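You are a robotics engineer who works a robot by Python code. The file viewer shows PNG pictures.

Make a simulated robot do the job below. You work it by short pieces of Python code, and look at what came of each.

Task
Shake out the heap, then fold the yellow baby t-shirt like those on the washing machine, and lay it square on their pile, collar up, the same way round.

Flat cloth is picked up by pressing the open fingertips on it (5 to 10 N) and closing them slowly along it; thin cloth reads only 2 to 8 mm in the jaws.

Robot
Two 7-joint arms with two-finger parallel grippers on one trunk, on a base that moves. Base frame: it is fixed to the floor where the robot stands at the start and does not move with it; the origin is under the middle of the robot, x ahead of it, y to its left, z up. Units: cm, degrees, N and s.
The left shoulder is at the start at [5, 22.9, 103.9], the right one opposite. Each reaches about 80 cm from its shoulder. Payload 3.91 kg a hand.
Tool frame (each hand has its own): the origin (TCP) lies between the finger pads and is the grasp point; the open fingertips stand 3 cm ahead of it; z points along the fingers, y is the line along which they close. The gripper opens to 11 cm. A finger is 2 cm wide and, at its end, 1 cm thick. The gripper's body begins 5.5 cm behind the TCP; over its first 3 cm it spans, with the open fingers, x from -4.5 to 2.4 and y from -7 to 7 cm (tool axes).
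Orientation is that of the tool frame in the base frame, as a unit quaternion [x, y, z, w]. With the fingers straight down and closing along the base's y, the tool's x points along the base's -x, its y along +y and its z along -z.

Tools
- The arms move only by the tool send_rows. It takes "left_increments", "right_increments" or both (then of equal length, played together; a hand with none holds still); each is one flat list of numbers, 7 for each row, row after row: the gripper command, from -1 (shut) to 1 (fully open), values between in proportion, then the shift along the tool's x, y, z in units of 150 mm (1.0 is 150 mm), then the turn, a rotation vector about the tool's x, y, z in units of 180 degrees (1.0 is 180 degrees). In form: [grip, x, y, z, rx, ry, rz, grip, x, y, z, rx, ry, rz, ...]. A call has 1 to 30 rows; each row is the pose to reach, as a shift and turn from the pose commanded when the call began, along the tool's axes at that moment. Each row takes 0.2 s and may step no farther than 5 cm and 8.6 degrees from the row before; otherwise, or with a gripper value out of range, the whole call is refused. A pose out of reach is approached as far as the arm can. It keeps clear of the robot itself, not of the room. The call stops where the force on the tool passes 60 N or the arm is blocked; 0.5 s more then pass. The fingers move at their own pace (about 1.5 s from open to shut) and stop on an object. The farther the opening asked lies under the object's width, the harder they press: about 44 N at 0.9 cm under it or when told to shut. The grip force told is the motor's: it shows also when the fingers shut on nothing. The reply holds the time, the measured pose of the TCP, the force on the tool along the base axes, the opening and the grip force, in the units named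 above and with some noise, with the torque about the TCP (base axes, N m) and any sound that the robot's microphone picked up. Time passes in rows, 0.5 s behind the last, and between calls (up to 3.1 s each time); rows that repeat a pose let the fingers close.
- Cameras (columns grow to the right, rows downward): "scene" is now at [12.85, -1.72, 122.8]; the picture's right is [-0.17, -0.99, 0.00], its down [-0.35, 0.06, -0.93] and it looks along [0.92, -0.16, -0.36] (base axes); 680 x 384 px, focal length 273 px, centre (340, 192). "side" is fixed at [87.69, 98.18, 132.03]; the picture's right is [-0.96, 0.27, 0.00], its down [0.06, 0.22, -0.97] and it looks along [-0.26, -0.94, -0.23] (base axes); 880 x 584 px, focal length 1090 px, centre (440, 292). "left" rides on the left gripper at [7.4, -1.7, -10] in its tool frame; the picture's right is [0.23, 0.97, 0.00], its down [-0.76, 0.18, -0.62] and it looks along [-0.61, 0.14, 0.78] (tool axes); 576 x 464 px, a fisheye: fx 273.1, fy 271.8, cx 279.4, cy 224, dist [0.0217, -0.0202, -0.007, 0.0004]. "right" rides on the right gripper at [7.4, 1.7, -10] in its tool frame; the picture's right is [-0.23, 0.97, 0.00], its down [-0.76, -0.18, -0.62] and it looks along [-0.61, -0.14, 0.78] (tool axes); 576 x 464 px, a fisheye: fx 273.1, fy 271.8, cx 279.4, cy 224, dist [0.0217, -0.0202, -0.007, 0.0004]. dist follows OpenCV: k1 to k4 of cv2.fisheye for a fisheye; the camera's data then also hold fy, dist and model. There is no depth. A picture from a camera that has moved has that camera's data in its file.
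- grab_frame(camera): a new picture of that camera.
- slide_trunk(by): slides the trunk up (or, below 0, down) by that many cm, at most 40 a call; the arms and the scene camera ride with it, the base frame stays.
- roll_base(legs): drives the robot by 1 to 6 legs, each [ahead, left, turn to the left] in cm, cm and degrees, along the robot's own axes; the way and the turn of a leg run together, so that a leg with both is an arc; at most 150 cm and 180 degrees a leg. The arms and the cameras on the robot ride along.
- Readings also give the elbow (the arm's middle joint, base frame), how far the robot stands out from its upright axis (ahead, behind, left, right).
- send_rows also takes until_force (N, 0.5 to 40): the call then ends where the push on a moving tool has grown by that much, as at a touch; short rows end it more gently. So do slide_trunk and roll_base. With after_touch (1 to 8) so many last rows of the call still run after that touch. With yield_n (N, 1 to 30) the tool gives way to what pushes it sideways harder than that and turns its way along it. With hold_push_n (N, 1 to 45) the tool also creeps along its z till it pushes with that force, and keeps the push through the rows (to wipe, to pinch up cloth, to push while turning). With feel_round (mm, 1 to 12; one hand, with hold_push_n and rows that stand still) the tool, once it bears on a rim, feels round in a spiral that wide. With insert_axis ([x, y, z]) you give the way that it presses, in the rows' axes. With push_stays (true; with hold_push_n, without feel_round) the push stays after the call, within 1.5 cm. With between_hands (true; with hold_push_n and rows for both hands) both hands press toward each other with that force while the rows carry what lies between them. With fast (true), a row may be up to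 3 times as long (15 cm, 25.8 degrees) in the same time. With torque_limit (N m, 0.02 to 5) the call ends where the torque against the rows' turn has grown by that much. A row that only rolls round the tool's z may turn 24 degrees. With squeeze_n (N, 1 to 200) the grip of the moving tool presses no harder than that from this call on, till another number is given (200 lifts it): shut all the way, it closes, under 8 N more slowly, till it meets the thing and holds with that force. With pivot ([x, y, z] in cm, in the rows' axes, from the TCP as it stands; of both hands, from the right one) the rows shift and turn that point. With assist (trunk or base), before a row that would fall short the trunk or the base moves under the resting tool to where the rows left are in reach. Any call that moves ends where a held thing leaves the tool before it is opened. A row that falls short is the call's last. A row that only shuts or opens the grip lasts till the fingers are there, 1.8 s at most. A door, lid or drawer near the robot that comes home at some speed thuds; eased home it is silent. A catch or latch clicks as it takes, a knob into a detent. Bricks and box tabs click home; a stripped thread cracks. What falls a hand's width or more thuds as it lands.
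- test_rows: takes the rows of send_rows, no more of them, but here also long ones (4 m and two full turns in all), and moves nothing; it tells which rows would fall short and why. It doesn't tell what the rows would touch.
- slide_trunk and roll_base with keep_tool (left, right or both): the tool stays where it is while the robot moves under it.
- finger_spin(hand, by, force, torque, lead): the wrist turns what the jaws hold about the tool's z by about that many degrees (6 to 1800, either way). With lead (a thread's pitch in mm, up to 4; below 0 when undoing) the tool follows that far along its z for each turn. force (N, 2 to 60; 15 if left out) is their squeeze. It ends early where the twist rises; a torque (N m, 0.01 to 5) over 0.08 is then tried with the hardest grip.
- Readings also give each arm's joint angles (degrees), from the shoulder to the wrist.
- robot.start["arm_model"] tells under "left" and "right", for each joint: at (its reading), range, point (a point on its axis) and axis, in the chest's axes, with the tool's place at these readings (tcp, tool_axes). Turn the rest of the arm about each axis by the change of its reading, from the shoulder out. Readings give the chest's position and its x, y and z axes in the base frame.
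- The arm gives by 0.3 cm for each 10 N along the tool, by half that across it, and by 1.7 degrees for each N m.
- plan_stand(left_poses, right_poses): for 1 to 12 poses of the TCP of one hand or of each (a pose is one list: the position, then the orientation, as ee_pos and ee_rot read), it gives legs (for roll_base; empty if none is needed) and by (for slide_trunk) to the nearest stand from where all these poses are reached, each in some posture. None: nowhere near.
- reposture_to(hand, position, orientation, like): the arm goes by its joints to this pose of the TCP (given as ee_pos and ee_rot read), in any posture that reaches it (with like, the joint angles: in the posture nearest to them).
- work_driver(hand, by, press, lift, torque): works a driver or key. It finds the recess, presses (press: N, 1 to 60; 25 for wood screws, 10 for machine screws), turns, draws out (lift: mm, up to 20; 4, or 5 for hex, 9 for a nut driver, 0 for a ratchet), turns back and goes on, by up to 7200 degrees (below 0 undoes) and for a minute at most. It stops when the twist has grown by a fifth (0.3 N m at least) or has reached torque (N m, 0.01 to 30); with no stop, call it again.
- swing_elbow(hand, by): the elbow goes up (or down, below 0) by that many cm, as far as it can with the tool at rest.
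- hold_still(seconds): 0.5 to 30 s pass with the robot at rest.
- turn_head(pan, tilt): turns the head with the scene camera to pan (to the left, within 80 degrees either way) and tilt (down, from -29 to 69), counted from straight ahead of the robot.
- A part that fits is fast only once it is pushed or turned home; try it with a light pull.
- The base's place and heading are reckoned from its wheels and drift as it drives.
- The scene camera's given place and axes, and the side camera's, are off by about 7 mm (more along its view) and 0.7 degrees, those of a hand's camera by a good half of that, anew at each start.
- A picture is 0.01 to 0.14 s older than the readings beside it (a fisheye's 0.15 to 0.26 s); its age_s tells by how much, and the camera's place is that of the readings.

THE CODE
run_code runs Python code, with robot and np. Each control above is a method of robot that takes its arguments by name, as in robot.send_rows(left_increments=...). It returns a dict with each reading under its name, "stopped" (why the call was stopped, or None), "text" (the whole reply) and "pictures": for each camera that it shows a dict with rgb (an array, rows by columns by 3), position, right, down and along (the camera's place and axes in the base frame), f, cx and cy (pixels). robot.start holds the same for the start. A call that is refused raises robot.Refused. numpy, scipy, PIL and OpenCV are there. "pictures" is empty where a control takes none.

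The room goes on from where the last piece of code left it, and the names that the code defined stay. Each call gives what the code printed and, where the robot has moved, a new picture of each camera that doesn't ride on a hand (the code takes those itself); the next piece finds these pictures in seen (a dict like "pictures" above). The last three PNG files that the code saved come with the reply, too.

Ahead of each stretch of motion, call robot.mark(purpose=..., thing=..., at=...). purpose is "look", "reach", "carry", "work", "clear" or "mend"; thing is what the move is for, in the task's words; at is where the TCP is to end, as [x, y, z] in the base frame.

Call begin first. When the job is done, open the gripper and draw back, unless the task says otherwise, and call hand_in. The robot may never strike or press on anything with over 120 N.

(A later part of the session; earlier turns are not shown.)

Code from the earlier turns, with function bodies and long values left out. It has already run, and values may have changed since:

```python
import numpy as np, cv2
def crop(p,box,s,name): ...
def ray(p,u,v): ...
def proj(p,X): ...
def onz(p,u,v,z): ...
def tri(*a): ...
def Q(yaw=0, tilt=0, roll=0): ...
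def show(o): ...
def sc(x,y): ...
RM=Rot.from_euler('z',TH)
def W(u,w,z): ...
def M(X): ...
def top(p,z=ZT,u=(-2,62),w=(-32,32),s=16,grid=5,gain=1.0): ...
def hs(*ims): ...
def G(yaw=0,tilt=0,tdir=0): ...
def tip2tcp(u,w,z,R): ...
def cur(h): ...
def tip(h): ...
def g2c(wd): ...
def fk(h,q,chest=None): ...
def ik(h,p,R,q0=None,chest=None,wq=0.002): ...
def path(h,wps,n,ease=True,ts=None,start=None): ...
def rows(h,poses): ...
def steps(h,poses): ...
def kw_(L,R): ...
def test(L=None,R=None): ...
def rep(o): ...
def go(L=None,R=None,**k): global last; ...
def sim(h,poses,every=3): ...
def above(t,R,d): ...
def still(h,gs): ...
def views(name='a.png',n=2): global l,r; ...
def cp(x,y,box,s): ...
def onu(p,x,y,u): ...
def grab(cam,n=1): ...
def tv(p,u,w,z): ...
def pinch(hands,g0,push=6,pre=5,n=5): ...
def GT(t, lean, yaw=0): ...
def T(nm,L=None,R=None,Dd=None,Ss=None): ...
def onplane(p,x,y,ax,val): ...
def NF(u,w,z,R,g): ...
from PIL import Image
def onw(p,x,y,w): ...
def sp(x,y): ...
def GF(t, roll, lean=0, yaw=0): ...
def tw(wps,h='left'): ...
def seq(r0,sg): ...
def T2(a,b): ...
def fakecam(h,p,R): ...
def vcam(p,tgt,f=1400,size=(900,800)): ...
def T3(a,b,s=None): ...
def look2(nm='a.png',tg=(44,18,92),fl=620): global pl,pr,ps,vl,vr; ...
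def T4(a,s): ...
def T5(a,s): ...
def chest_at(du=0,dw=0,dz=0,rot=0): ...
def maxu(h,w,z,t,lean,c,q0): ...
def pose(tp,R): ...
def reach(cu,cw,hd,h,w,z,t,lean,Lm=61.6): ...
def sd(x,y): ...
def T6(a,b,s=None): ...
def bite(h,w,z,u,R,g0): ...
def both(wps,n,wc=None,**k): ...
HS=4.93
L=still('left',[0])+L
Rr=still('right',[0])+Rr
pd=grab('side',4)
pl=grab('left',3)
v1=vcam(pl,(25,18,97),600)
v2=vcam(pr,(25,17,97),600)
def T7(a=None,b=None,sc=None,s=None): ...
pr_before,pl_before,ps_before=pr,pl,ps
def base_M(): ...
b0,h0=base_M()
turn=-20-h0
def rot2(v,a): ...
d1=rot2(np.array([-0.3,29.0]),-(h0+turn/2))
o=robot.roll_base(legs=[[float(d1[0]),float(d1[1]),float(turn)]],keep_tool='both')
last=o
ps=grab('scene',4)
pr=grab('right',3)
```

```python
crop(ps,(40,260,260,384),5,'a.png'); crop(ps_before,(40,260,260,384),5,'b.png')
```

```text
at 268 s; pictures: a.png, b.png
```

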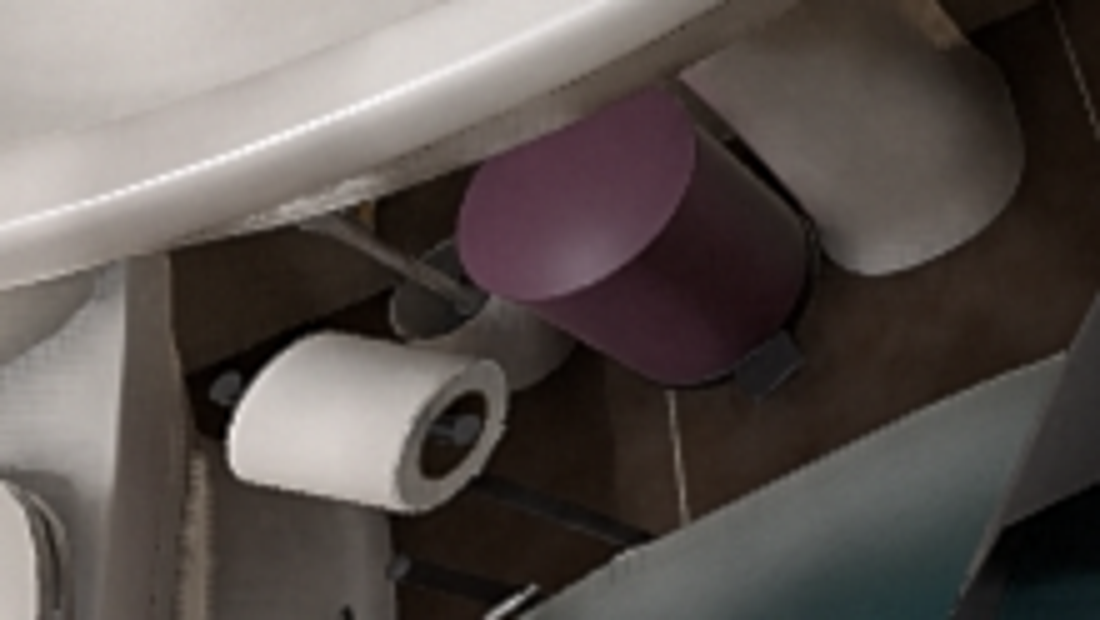

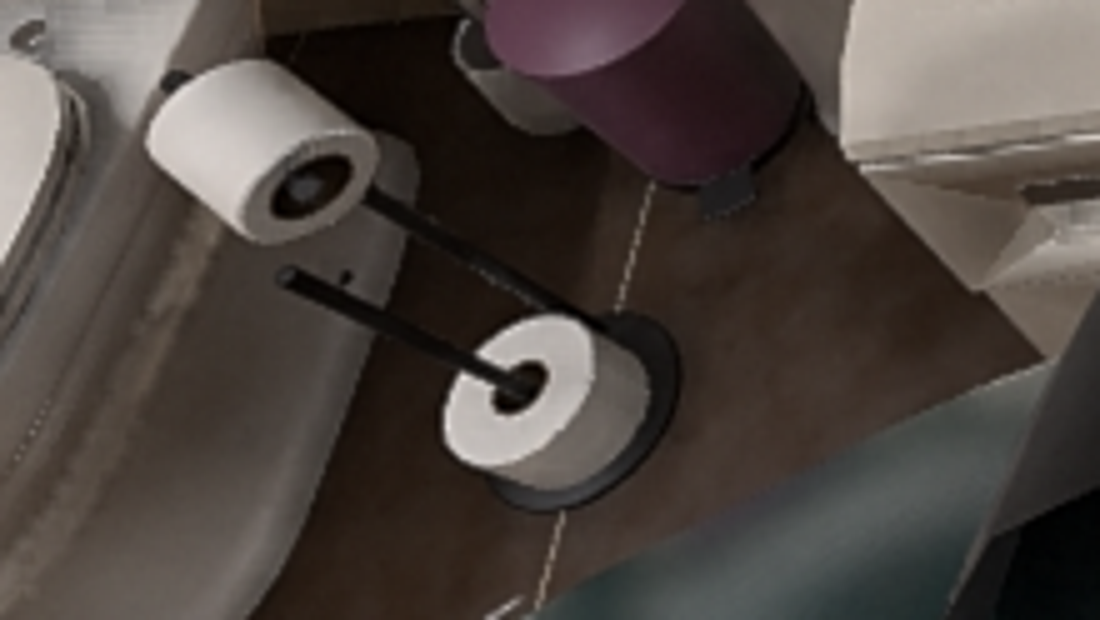

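```python
c_=lambda x,y:(40+x/5,260+y/5)
X,e=tri((ps,*c_(460,430)),(ps_before,*c_(300,187))); print('roll axle',M(X).round(1),e)
X,e=tri((ps,*c_(398,570)),(ps_before,*c_(287,277))); print('spare rod top',M(X).round(1),e)
for xy in [(545,512),(640,465),(680,370),(495,485)]:
    P=M(onz(ps_before,*c_(*xy),1)); print(P.round(1),np.hypot(P[0]+21.2,P[1]-55.7).round(1))
P=M(onz(ps,298,276,84)); print('machine corner',P.round(1))
```

```text
roll axle [15.4 72.3 54.6] [0.06, 0.06]
spare rod top [17.2 83.6 38.3] [0.01, 0.01]
[10.  83.3  1. ] 41.6
[12.4 76.4  1. ] 39.4
[19.7 74.8  1. ] 45.1
[12.7 88.1  1. ] 46.9
machine corner [-1.7 29.5 84. ]
at 268 s; pictures: none, as the robot has not moved
```

```python
b0,h0=base_M()
d2=rot2(np.array([-21.5,55.8])-b0,-h0); print(d2)
o=robot.roll_base(legs=[[float(d2[0]),float(d2[1]),0.0]],keep_tool='both'); last=o; rep(o); print(base_M())
ps=grab('scene',4); pr=grab('right',3); pl=grab('left',3)
hs(top(pr_before,87.3,(30,62),(3,33),22),top(pr,87.3,(30,62),(3,33),22)).save('a.png')
hs(top(pl_before,87.3,(30,62),(3,33),22),top(pl,87.3,(30,62),(3,33),22)).save('b.png')
```

```text
[ 7.24 20.84]
t 272.9 stopped: None
left tip [ 23.65  22.35 105.71] F [-0.4, 0.0, -0.4] w 0.85 4.9 elbow [ 16.62  59.78 111.7 ] q [73.2, -6.8, -69.9, 84.4, 27.8, -89.3, -1.1]
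right tip [ 23.89  12.5  105.15] F [-0.6, -0.4, 0.1] w 0.76 17.7 elbow [-19.2    1.83 120.  ] q [90.3, 62.3, -86.9, 99.0, -88.8, 52.3, -77.7]
chest [-21.76  55.57 119.84] [59.0, 30.0, 30.0, 56.0] ['stops so far: 1']
(array([-22.19,  55.78]), np.float64(-20.7))
at 274 s; pictures: scene, side, a.png, b.png
```

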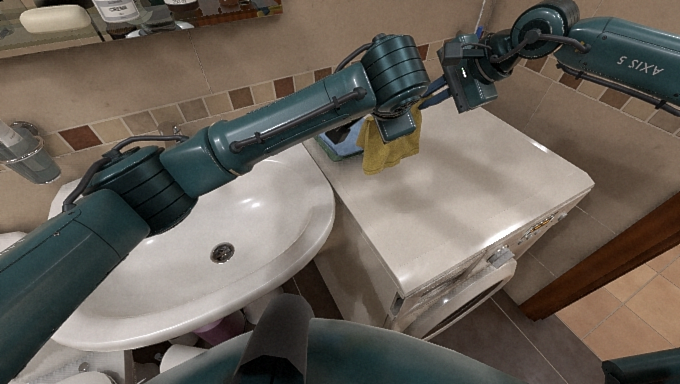

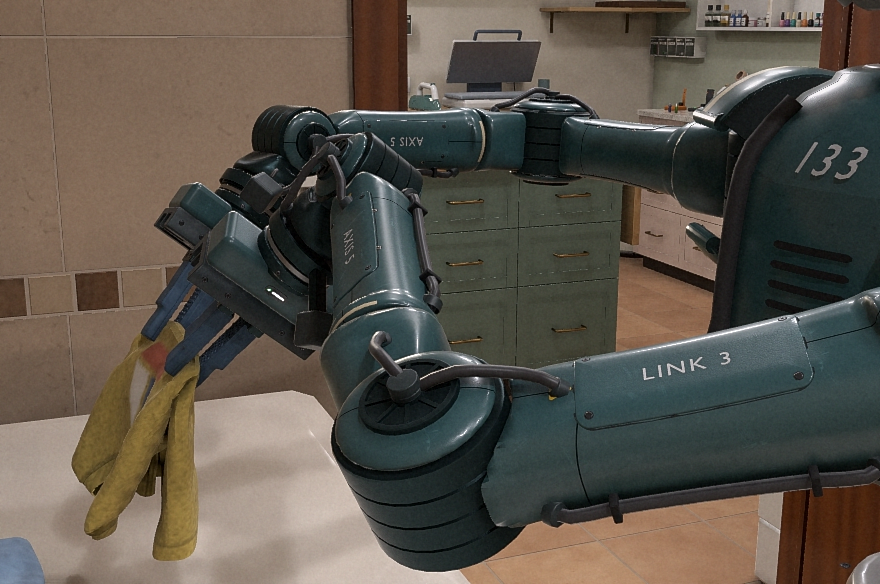

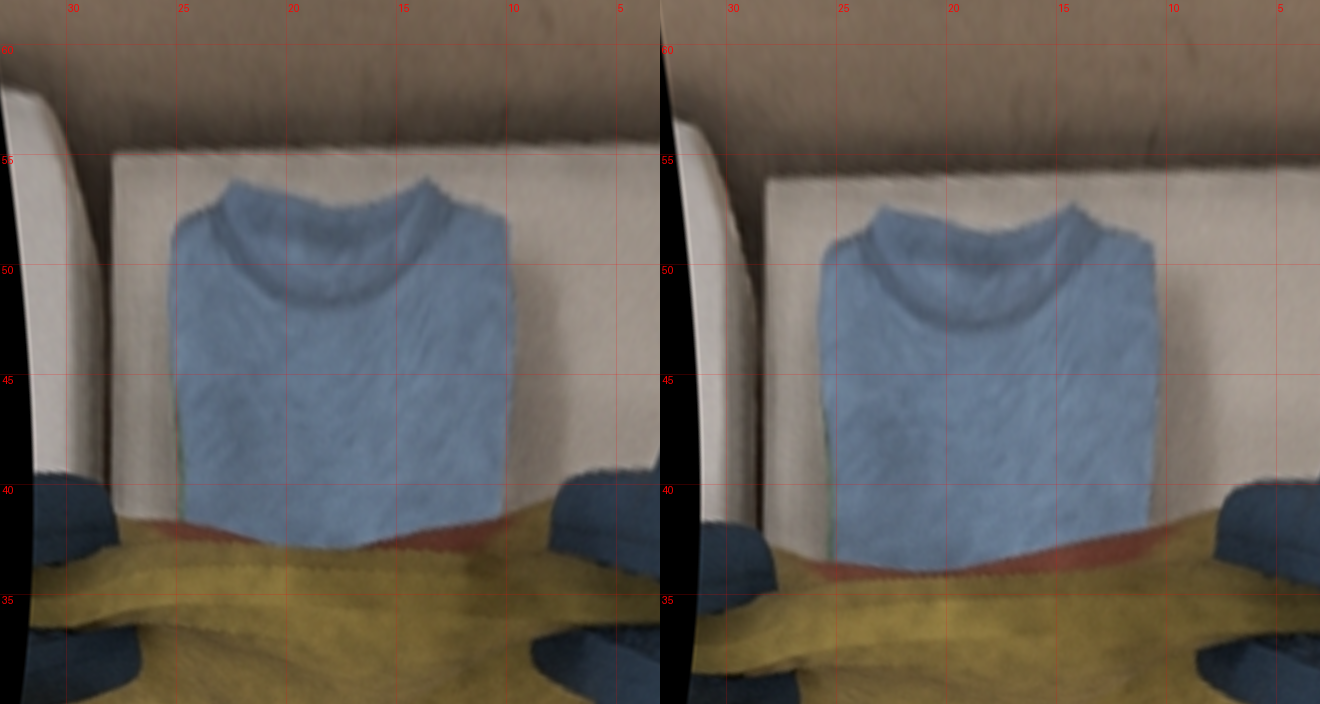

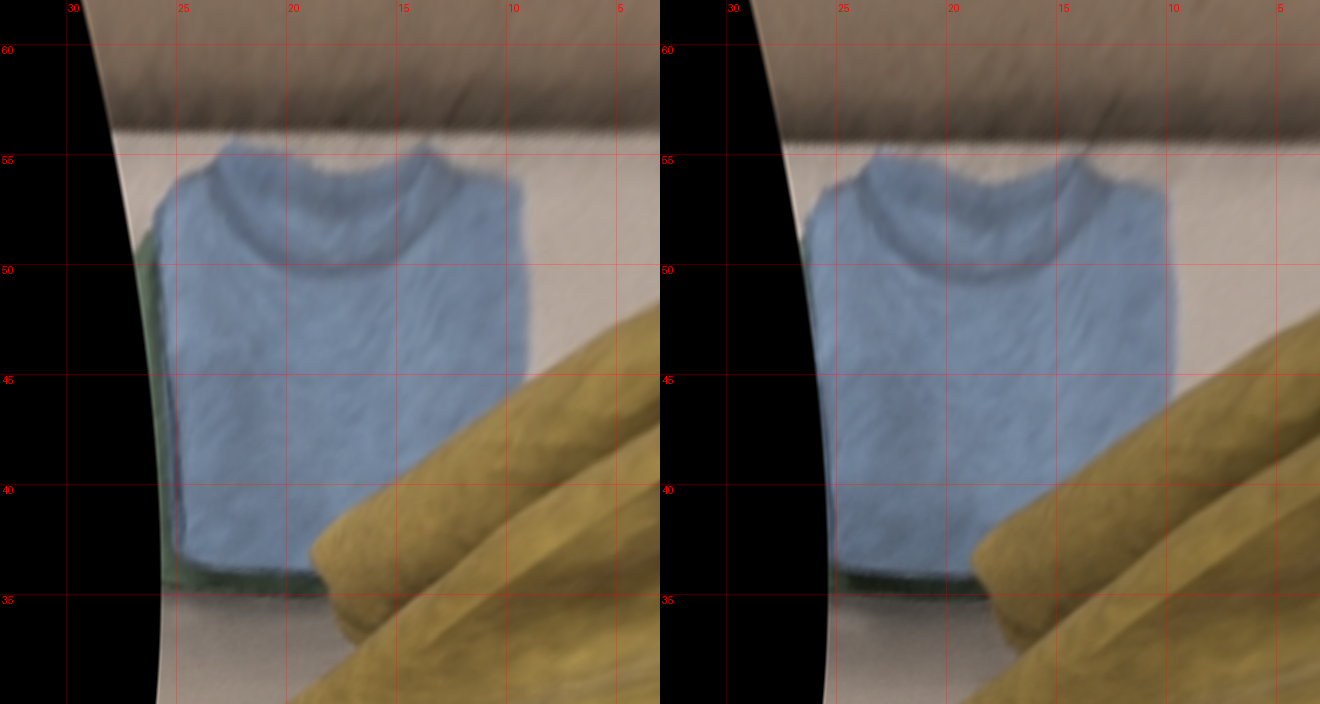

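```python
X,e=tri((ps,283,15),(ps_before,215,7)); print('shelf corner',M(X).round(1),e)
def both(wps,n,du=-0.1,**k):
    """wps: (u,wc,z,t,lnL,lnR); du: how far the right is told ahead of the left"""
    L=path('left',[((u-du/2,w+HS,z+0.3),GT(t,a),0) for u,w,z,t,a,b in wps],n,**k)
    Rr=path('right',[((u+du/2,w-HS,z-0.3),GT(t,b),0) for u,w,z,t,a,b in wps],n,**k)
    return L,Rr
for U,T in ((51,66),(52,68),(52.5,70),(53,72)):
    L,Rr=both([(36,18,107,50,-26,10),(47,18.3,106.5,T-4,-27,9),(U,18.3,104.5,T,-27,9),(U,18.3,102.5,T,-27,9)],24)
    print(U,T); test(L,Rr); sim('left',L,24); sim('right',Rr,24)
L,Rr=both([(36,18,107,50,-26,10),(51.5,18.3,104,68,-27,9),(46,18.3,100,66,-27,9),(37,18.3,92,64,-26,10),(36.5,18.3,90.5,64,-26,10)],30)
test(L,Rr); sim('left',L,4); sim('right',Rr,4)
```

```text
shelf corner [ 58.3  26.9 114.4] [0.02, 0.02]
51 66
steps (np.float64(1.9), np.float64(1.7)) (np.float64(1.9), np.float64(1.7))
every row is in reach
left 23 err 0.00 [ 78. -11. -79.  27.  16. -33. -15.] elbow [ 15.77  57.57 113.85] wrist [ 33.14  33.23 110.77]
right 23 err 0.05 [  79.    6.  -61.   11.  -67.   31. -145.] elbow [  3.1   20.3  114.96] wrist [ 31.05   9.95 111.04]
52 68
steps (np.float64(2.0), np.float64(2.1)) (np.float64(1.9), np.float64(2.0))
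right hand would fall short: row 20, 21, 22, 23, 24 (row 20: the arm is stretched; short by 0.4 cm and 0.0 degrees; the last pose is in reach with the trunk moved by -10.0 cm; with assist the robot looks for a place from which the rows are in reach)
left 23 err 0.01 [ 78. -15. -81.  18.  15. -27. -14.] elbow [ 14.65  55.99 114.21] wrist [ 33.87  33.23 110.14]
right 23 err 0.74 [  79.    4.  -57.    8.  -65.   30. -151.] elbow [  3.45  21.11 115.01] wrist [ 31.12  10.32 110.41]
52.5 70
steps (np.float64(2.0), np.float64(2.4)) (np.float64(2.0), np.float64(2.4))
right hand would fall short: row 20, 21, 22, 23, 24 (row 20: the arm is stretched; short by 0.8 cm and 1.0 degrees; no clear posture reaches the last pose from here; it does with the base 10.0 cm ahead and 0.0 to the left; with assist the robot looks for a place from which the rows are in reach)
left 23 err 0.04 [ 79. -18. -82.  10.  13. -22. -12.] elbow [ 13.36  54.45 114.43] wrist [ 34.11  33.25 109.51]
right 23 err 1.05 [  78.    4.  -55.    8.  -63.   29. -155.] elbow [  3.43  21.21 114.68] wrist [ 31.07  10.48 109.75]
53 72
steps (np.float64(2.1), np.float64(2.7)) (np.float64(2.0), np.float64(2.7))
left hand would fall short: row 23, 24 (row 23: the arm is stretched; short by 0.6 cm and 0.0 degrees; the last pose is in reach with the trunk moved by -5.0 cm; with assist the robot looks for a place from which the rows are in reach)
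right hand would fall short: row 20, 21, 22, 23, 24 (row 20: the arm is stretched; short by 1.2 cm and 1.0 degrees; no clear posture reaches the last pose from here; it does with the base 10.0 cm ahead and 0.0 to the left; with assist the robot looks for a place from which the rows are in reach)
left 23 err 0.32 [ 78. -19. -85.   8.  10. -20.  -7.] elbow [ 12.98  54.09 114.27] wrist [ 34.2   33.47 108.9 ]
right 23 err 1.39 [  78.    4.  -54.    8.  -59.   28. -160.] elbow [  3.4   21.31 114.36] wrist [ 31.02  10.65 109.11]
steps (np.float64(2.6), np.float64(2.3)) (np.float64(2.6), np.float64(2.3))
every row is in reach
left 3 err 0.00 [ 74.  -5. -70.  82.  28. -86.  -4.] elbow [ 17.11  60.37 112.2 ] wrist [ 13.04  31.94 121.11]
left 7 err 0.00 [ 76.  -3. -70.  74.  26. -76. -10.] elbow [ 18.07  61.63 113.25] wrist [ 18.99  32.45 120.48]
left 11 err 0.00 [ 78.  -3. -72.  57.  22. -59. -17.] elbow [ 18.15  61.48 113.94] wrist [ 26.58  32.86 117.67]
left 15 err 0.00 [ 79. -10. -75.  29.  17. -35. -19.] elbow [ 16.1   57.84 114.48] wrist [ 33.23  33.18 112.92]
left 19 err 0.00 [ 72.  -5. -77.  47.   5. -44.  -8.] elbow [ 16.87  60.82 110.66] wrist [ 28.62  33.22 108.6 ]
left 23 err 0.00 [ 64.  -2. -80.  60.  -2. -55.  -0.] elbow [ 16.02  62.35 106.82] wrist [ 21.96  33.01 104.02]
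left 27 err 0.00 [ 60.  -3. -82.  61.  -7. -57.   4.] elbow [ 14.7   62.31 104.58] wrist [ 18.97  32.88 100.14]
left 29 err 0.00 [ 59.  -4. -83.  61.  -8. -56.   5.] elbow [ 14.48  62.24 104.3 ] wrist [18.78 32.88 99.47]
right 3 err 0.00 [ 90.  59. -87.  95. -90.  50. -78.] elbow [-17.26   2.31 119.99] wrist [ 12.09   8.54 121.83]
right 7 err 0.00 [ 89.  48. -86.  82. -91.  44. -82.] elbow [-11.89   4.26 119.48] wrist [ 17.73   9.12 121.08]
right 11 err 0.00 [ 84.  33. -82.  59. -88.  35. -95.] elbow [ -5.     8.82 117.38] wrist [ 25.05   9.55 118.04]
right 15 err 0.02 [  80.    7.  -62.   14.  -70.   32. -140.] elbow [  2.89  19.59 115.61] wrist [ 31.23   9.89 113.07]
right 19 err 0.00 [  73.   26.  -74.   48.  -82.   21. -113.] elbow [ -3.37  11.7  111.74] wrist [ 26.49   9.92 108.8 ]
right 23 err 0.00 [ 66.  39. -77.  68. -98.  16. -95.] elbow [ -9.44   7.52 109.73] wrist [ 20.03   9.68 104.24]
right 27 err 0.00 [ 61.  42. -78.  72. -99.  12. -95.] elbow [-11.71   6.84 108.28] wrist [ 17.16   9.54 100.36]
right 29 err 0.00 [ 60.  42. -78.  71. -98.  11. -96.] elbow [-11.79   6.91 108.03] wrist [16.98  9.55 99.7 ]
at 275 s; pictures: scene, side
```

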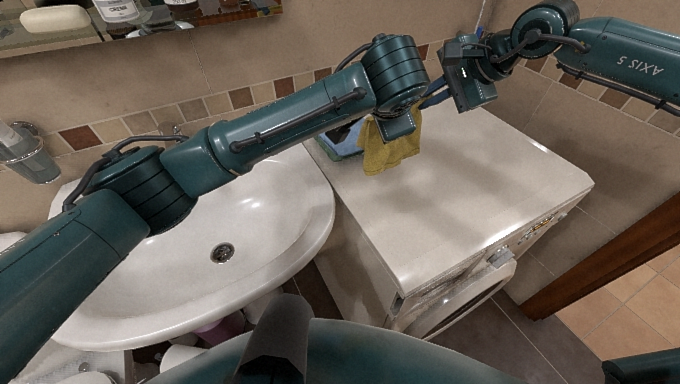

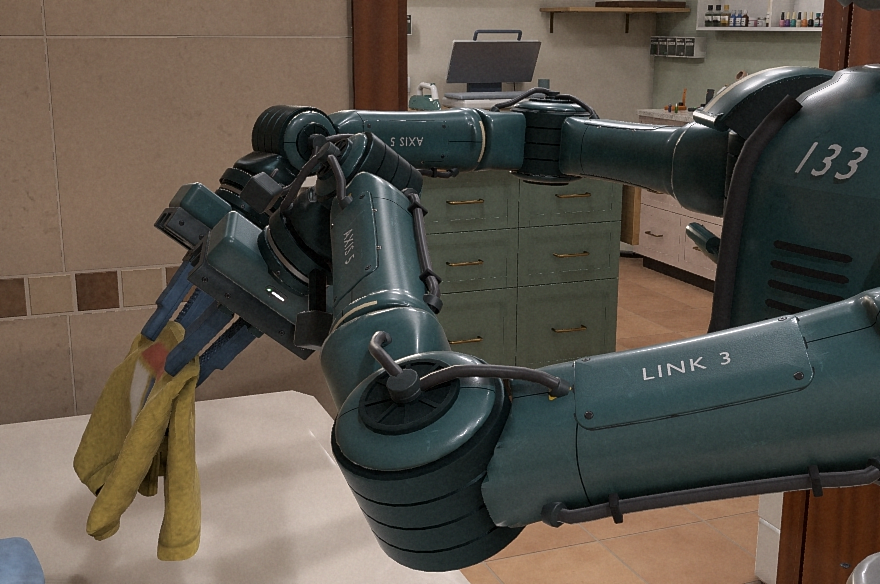

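```python
crop(ps,(0,0,320,100),5,'a.png')
p0=robot.start['pictures']['scene']; Image.fromarray(p0['rgb']).resize((1360,768),Image.BICUBIC).save('b.png')
```

```text
at 275 s; pictures: a.png, b.png
```

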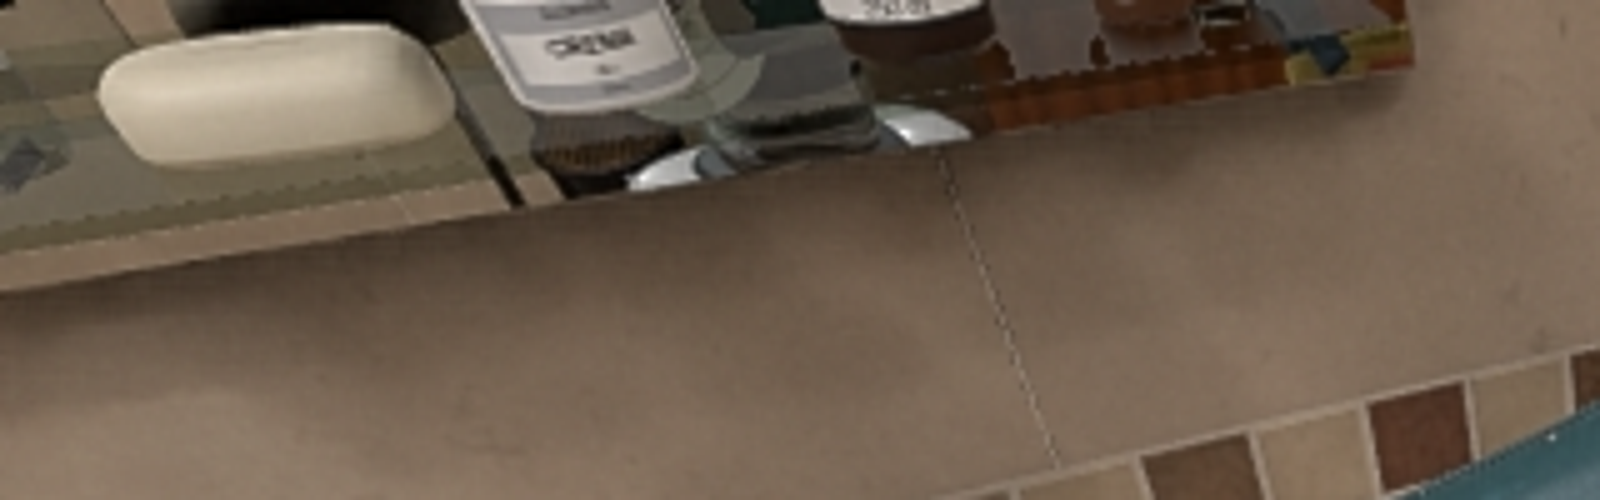

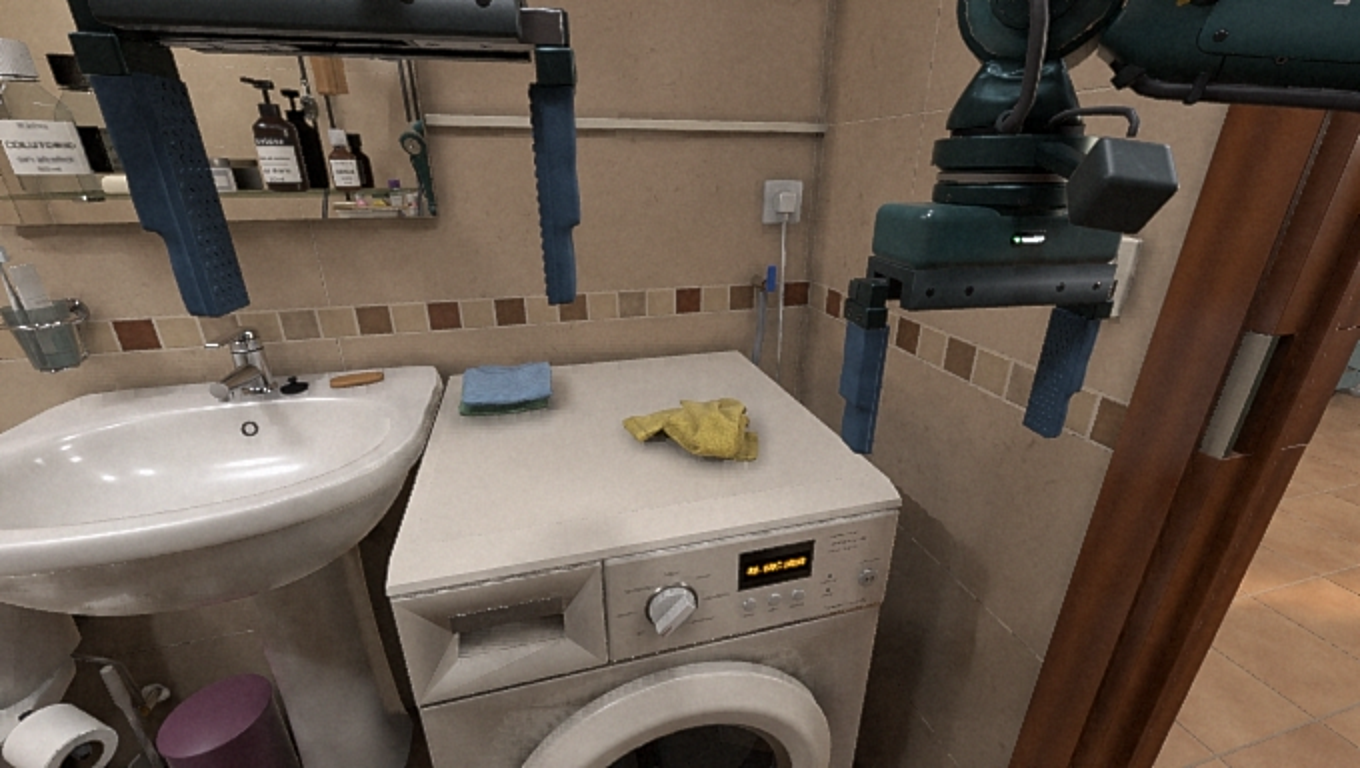

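```python
for u in (45,50,57):
    print(u,[onu(p0,x/2,y/2,u).round(1).tolist() for x,y in [(400,190),(343,190),(437,216)]])
X,e=tri((p0,283/2,191/2),(ps,905/5,60/5)); print('pump bottle foot',M(X).round(1),e)
X,e=tri((p0,343/2,190/2),(ps,1145/5,35/5)); print('serum foot',M(X).round(1),e)
# hull of the left gripper at the high poses
def hull(tp,R):
    p=tip2tcp(*tp,R); pts=[(x,y,z) for x in (-4.5,2.4) for y in (-7,7) for z in (-5.5,-11)]+[(x,y,z) for x in (6,10) for y in (-4,1) for z in (-9,-14)]
    return M(p+R.apply(pts))
for tp,t in (((47,23.2,106.8),60),((51,23.2,105.8),66),((51,23.2,104),66)):
    H=hull(tp,GT(t,-27)); i=np.argsort(-H[:,2])[:3]; print(tp,H[i].round(1).tolist(),'max u',H[H[:,0].argmax()].round(1))
```

```text
45 [[45.0, 30.3, 120.5], [45.0, 37.9, 120.5], [45.0, 25.7, 116.6]]
50 [[50.0, 31.1, 120.3], [50.0, 39.2, 120.4], [50.0, 26.3, 116.3]]
57 [[57.0, 32.4, 120.2], [57.0, 41.0, 120.2], [57.0, 27.2, 115.9]]
pump bottle foot [ 51.2  47.9 119.8] [0.53, 0.53]
serum foot [ 50.5  39.6 119.8] [0.62, 0.62]
(47, 23.2, 106.8) [[37.9, 25.5, 120.1], [40.6, 31.7, 118.6], [42.2, 23.0, 117.7]] max u [ 44.9  29.2 116.1]
(51, 23.2, 105.8) [[40.6, 25.5, 118.1], [43.4, 31.7, 116.8], [45.1, 23.0, 116.1]] max u [ 47.9  29.2 114.8]
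(51, 23.2, 104) [[40.6, 25.5, 116.3], [43.4, 31.7, 115.0], [45.1, 23.0, 114.3]] max u [ 47.9  29.2 113. ]
at 275 s; pictures: none, as the robot has not moved
```

```python
L,Rr=both([(33,17.9,105.9,50,-26,10),(44,18.3,105.7,62,-27,9),(50.7,18.3,105.0,66,-27,9)],22)
test(L,Rr)
print(max(hull(M(p+R.apply([0,0,3.])),R)[hull(M(p+R.apply([0,0,3.])),R)[:,0]>42][:,2].max(initial=0) for p,R,g in L))
robot.mark(purpose='carry',thing='yellow baby t-shirt',at=list(map(float,L[-1][0])))
o=go(L,Rr)
def look4(tg=(49,18,93),fl=650,fr=600,fs=1900):
    global ps,pl,pr,v1,v2,v3
    ps=grab('scene',6); pl=grab('left',3); pr=grab('right',3)
    v1=vcam(pl,tg,fl); v2=vcam(pr,tg,fr); v3=vcam(ps,tg,fs)
    hs(Image.fromarray(v1['rgb']),Image.fromarray(v2['rgb'])).save('a.png'); Image.fromarray(v3['rgb']).save('b.png')
def T8(a=None,b=None,c=None):
    A=[]
    if a: A.append((v1,*a))
    if b: A.append((v2,b[0]-900,b[1]))
    if c: A.append((v3,*c))
    X,e=tri(*A); return M(X).round(1),e
look4()
```

```text
steps (np.float64(1.5), np.float64(1.7)) (np.float64(1.5), np.float64(1.7))
every row is in reach
116.47587058764445
t 279.5 stopped: None
left tip [ 50.76  23.19 105.43] F [-0.6, 0.7, -0.4] w 0.84 4.5 elbow [ 16.51  58.4  114.19] q [78.1, -9.2, -73.2, 32.4, 14.4, -37.0, -19.0]
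right tip [ 50.65  13.44 104.71] F [-0.9, -0.5, 0.4] w 0.73 17.0 elbow [  1.62  17.32 114.9 ] q [79.2, 12.2, -65.8, 24.2, -74.9, 30.0, -129.5]
chest [-21.74  55.57 119.84] [84.0, 30.0, 30.0, 34.0] ["left joints allow a turn about the tool's z of: [180.0, -220.0]", "right joints allow a turn about the tool's z of: [310.0, -40.0]", 'stops so far: 1']
at 280 s; pictures: scene, side, a.png, b.png
```

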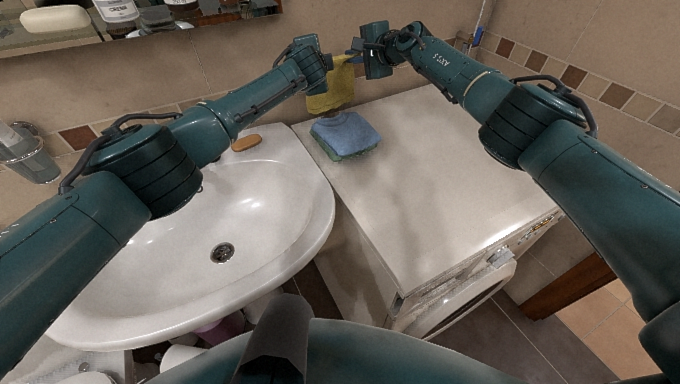

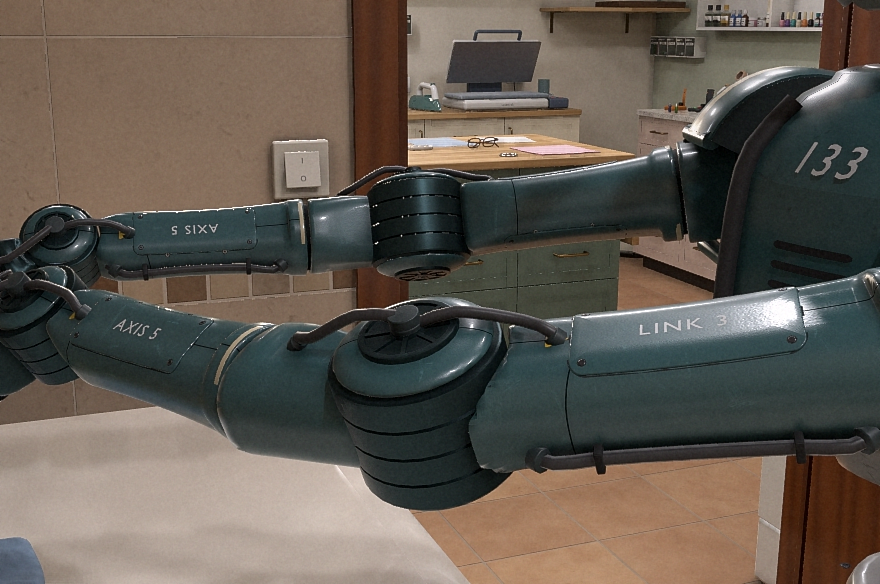

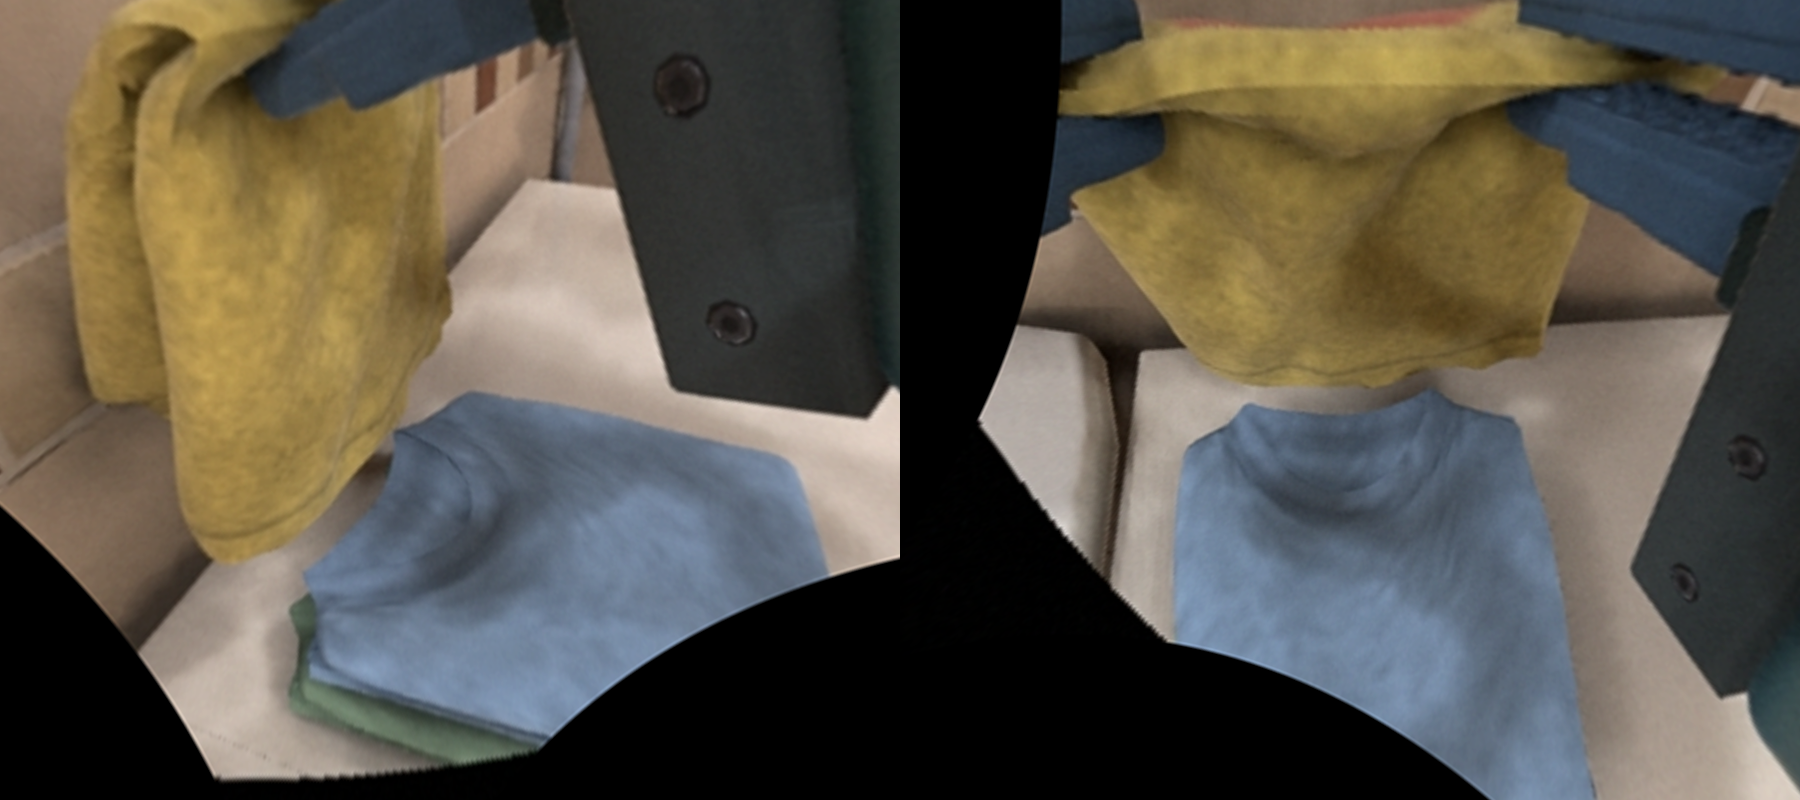

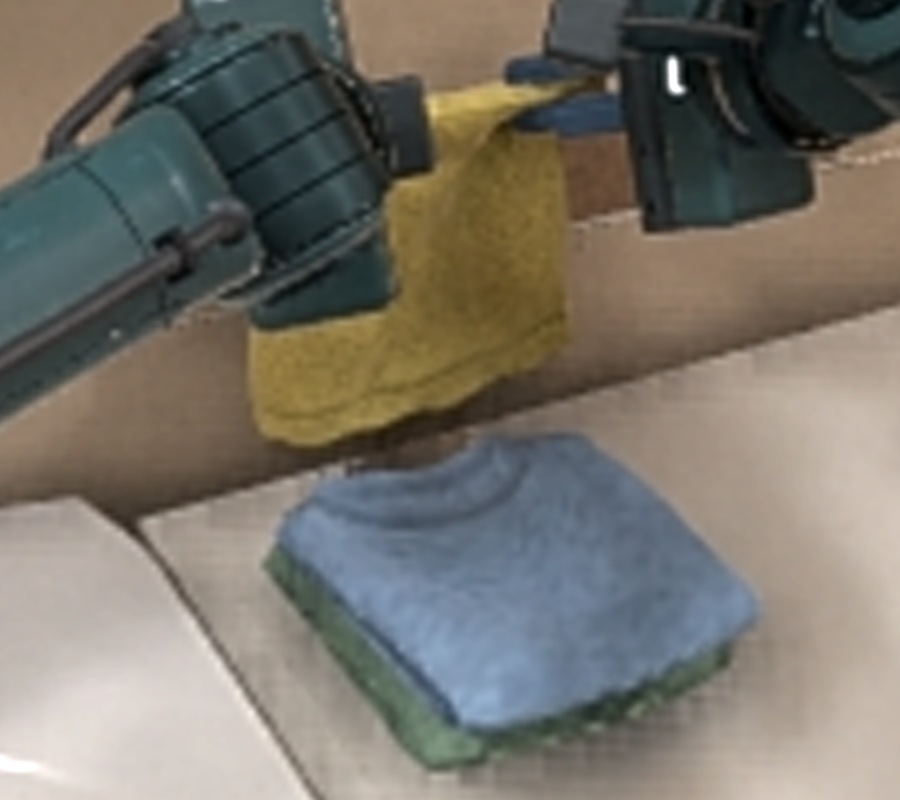

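```python
print('hem L',T8((225,563),(1215,378)),T8((225,563),(1215,378),(280,440)))
print('hem R',T8((452,305),(1541,355)),T8((452,305),(1541,355),(570,345)))
print('hem mid',T8((410,400),(1372,387)),T8(None,(1372,387),(425,412)))
print('blue neck L',T8((305,575),(1248,403)),T8((305,575),(1248,403),(335,465)))
print('blue neck R',T8((395,432),(1433,390)),T8((395,432),(1433,390),(472,433)))
print('blue sh L',T8((310,672),(1188,448)),T8((310,672),(1188,448),(280,525)))
print('blue sh R',T8((468,391),(1518,421)),T8((468,391),(1518,421),(585,435)))
print('blue near R',T8((793,460),None,(757,605)))
print('collar sh L',onplane(v1,92,400,1,24).round(1))
print('table corner',T8(None,(1141,351),(140,519)))
print('near L',onplane(v3,460,728,2,87.7).round(1),onplane(v3,757,610,2,87.7).round(1))
```

```text
hem L (array([54.5, 24.2, 87.9]), [0.97, 0.97]) (array([53.9, 24.1, 89.3]), [1.04, 1.21, 0.74])
hem R (array([51.4, 10.3, 92.2]), [0.39, 0.39]) (array([51.3, 10.5, 92.4]), [0.33, 0.46, 0.15])
hem mid (array([50.7, 17. , 91.6]), [0.37, 0.37]) (array([51.2, 17.4, 90.9]), [0.6, 0.6])
blue neck L (array([53. , 22.7, 86.6]), [0.28, 0.28]) (array([52.3, 22.6, 88.3]), [0.96, 0.53, 0.96])
blue neck R (array([53.2, 13.7, 86.6]), [0.34, 0.34]) (array([52.9, 14.3, 87.7]), [0.27, 0.74, 0.56])
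blue sh L (array([51.2, 25.7, 85.6]), [0.26, 0.26]) (array([50.8, 25.6, 87.2]), [0.72, 0.58, 0.66])
blue sh R (array([50.7, 10.1, 87.4]), [0.22, 0.22]) (array([50.6, 10.2, 87.8]), [0.25, 0.3, 0.27])
blue near R (array([35.8, 11.3, 88.5]), [0.06, 0.06])
collar sh L [59.1 24.  94.6]
table corner (array([57.6, 29. , 84.9]), [0.41, 0.41])
near L [35.8 24.6 87.7] [36.5 10.7 87.7]
at 280 s; pictures: none, as the robot has not moved
```

```python
WC=18.55
def pair(wps,n,**k):
    """wps: (uL,zL,uR,zR,t); told heights"""
    Lw=[];Rw=[]
    for uL,zL,uR,zR,t in wps:
        hs_=np.sqrt(9.8**2-(uL-uR)**2-(zL-zR-0.6)**2)/2
        Lw.append(((uL,WC+hs_,zL),GT(t,-26.5),0)); Rw.append(((uR,WC-hs_,zR),GT(t,9.5),0))
    d=np.cumsum([np.linalg.norm(np.subtract(b,a)) for a,b in zip([tip('right')]+[w[0] for w in Rw[:-1]],[w[0] for w in Rw])])
    return path('left',Lw,n,ts=d/d[-1],**k),path('right',Rw,n,ts=d/d[-1],**k)
L,Rr=pair([(49.6,103.3,50.1,101.5,66),(47.5,102.0,48.0,100.0,65),(43.5,99.4,43.8,97.6,62)],13)
test(L,Rr)
r_=robot.test_rows(**kw_(L,Rr))['text']
if 'every row' in r_:
    robot.mark(purpose='carry',thing='yellow baby t-shirt',at=list(map(float,L[-1][0])))
    o=go(L,Rr); look4((46,18,92))
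```

```text
steps (np.float64(1.0), np.float64(0.6)) (np.float64(1.1), np.float64(0.6))
every row is in reach
t 283.0 stopped: None
left tip [43.54 23.46 99.35] F [-0.4, 0.4, -0.3] w 0.84 5.2 elbow [ 17.08  61.95 109.62] q [69.9, -2.6, -76.9, 55.2, 7.5, -51.2, -7.8]
right tip [43.79 13.58 97.62] F [-0.8, -0.8, 0.7] w 0.74 17.2 elbow [ -5.09   9.89 112.  ] q [72.9, 30.5, -79.8, 55.1, -83.9, 21.5, -106.3]
chest [-21.73  55.58 119.83] [77.0, 30.0, 30.0, 43.0] ["left joints allow a turn about the tool's z of: [210.0, -160.0]", "right joints allow a turn about the tool's z of: [360.0, -60.0]", 'stops so far: 1']
at 283 s; pictures: scene, side, a.png, b.png
```

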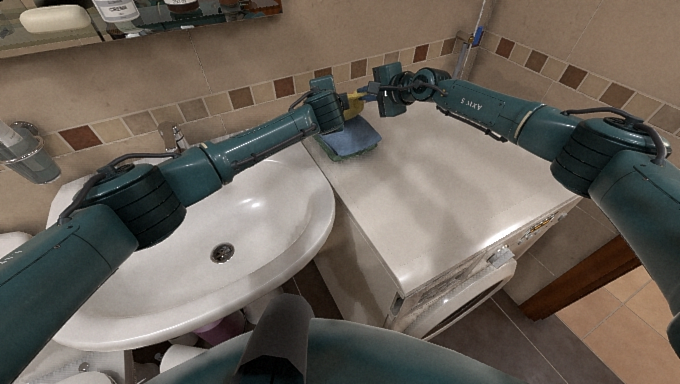

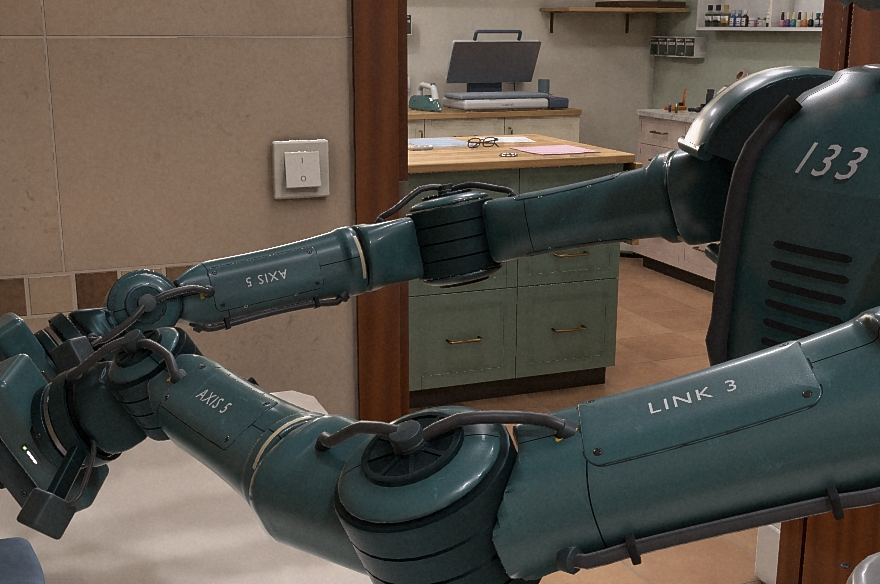

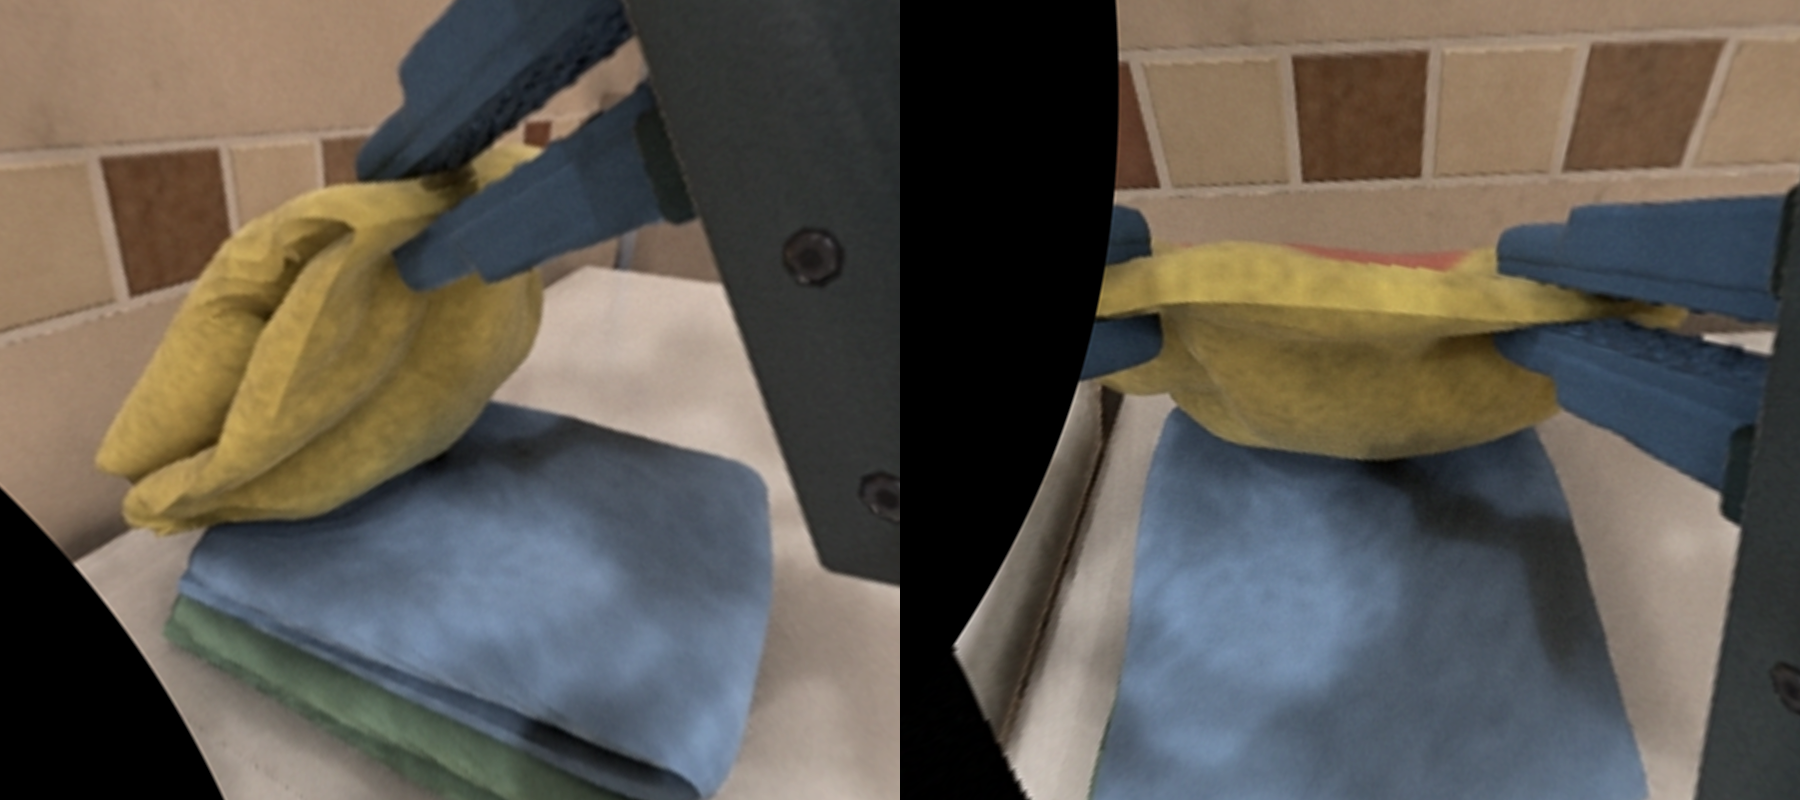

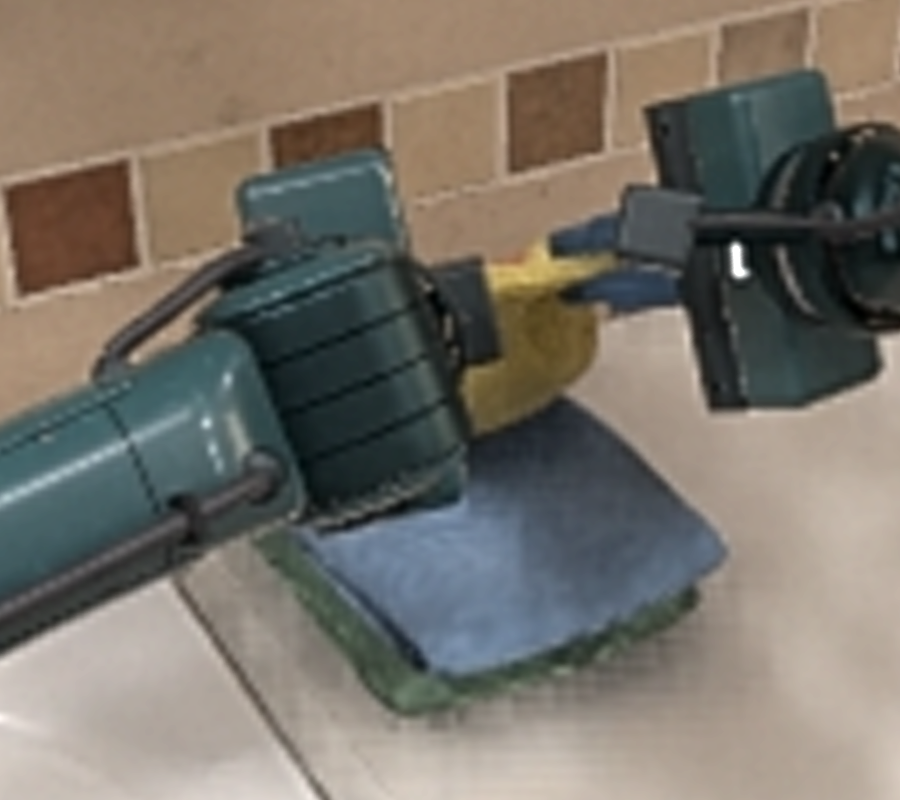

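```python
for w in (23.5,25): print('hem L',onplane(v1,128,520,1,w).round(1),'shoulder L',onplane(v1,97,465,1,w).round(1))
print('blue sh L',onplane(v1,185,578,1,25.6).round(1),'blue nose L',onplane(v1,715,785,1,24.8).round(1))
L,Rr=pair([(39.6,96.6,40.0,95.2,59),(37.0,93.8,37.4,92.8,56),(36.6,92.0,37.0,91.3,54)],11)
test(L,Rr)
robot.mark(purpose='carry',thing='yellow baby t-shirt',at=list(map(float,L[-1][0])))
o=go(L,Rr); look4((43,18,90),700,650)
```

```text
hem L [58.4 23.5 85.7] shoulder L [59.7 23.5 87.9]
hem L [55.6 25.  87.6] shoulder L [56.8 25.  89.6]
blue sh L [51.9 25.6 87. ] blue nose L [35.1 24.8 88. ]
steps (np.float64(1.2), np.float64(1.2)) (np.float64(1.1), np.float64(1.2))
every row is in reach
t 285.8 stopped: None
left tip [36.57 23.43 91.97] F [-0.6, 0.5, -0.5] w 0.84 4.8 elbow [ 15.64  62.71 105.8 ] q [62.2, -2.1, -78.8, 63.4, 6.8, -57.5, -2.1]
right tip [36.97 13.68 91.27] F [-0.5, -0.6, 0.5] w 0.73 16.8 elbow [ -9.36   6.72 112.01] q [71.6, 40.3, -88.9, 70.3, -98.4, 20.6, -85.1]
chest [-21.74  55.57 119.89] [71.0, 30.0, 30.0, 47.0] ["left joints allow a turn about the tool's z of: [220.0, -150.0]", "right joints allow a turn about the tool's z of: [310.0, -90.0]", 'stops so far: 1']
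at 286 s; pictures: scene, side, a.png, b.png
```

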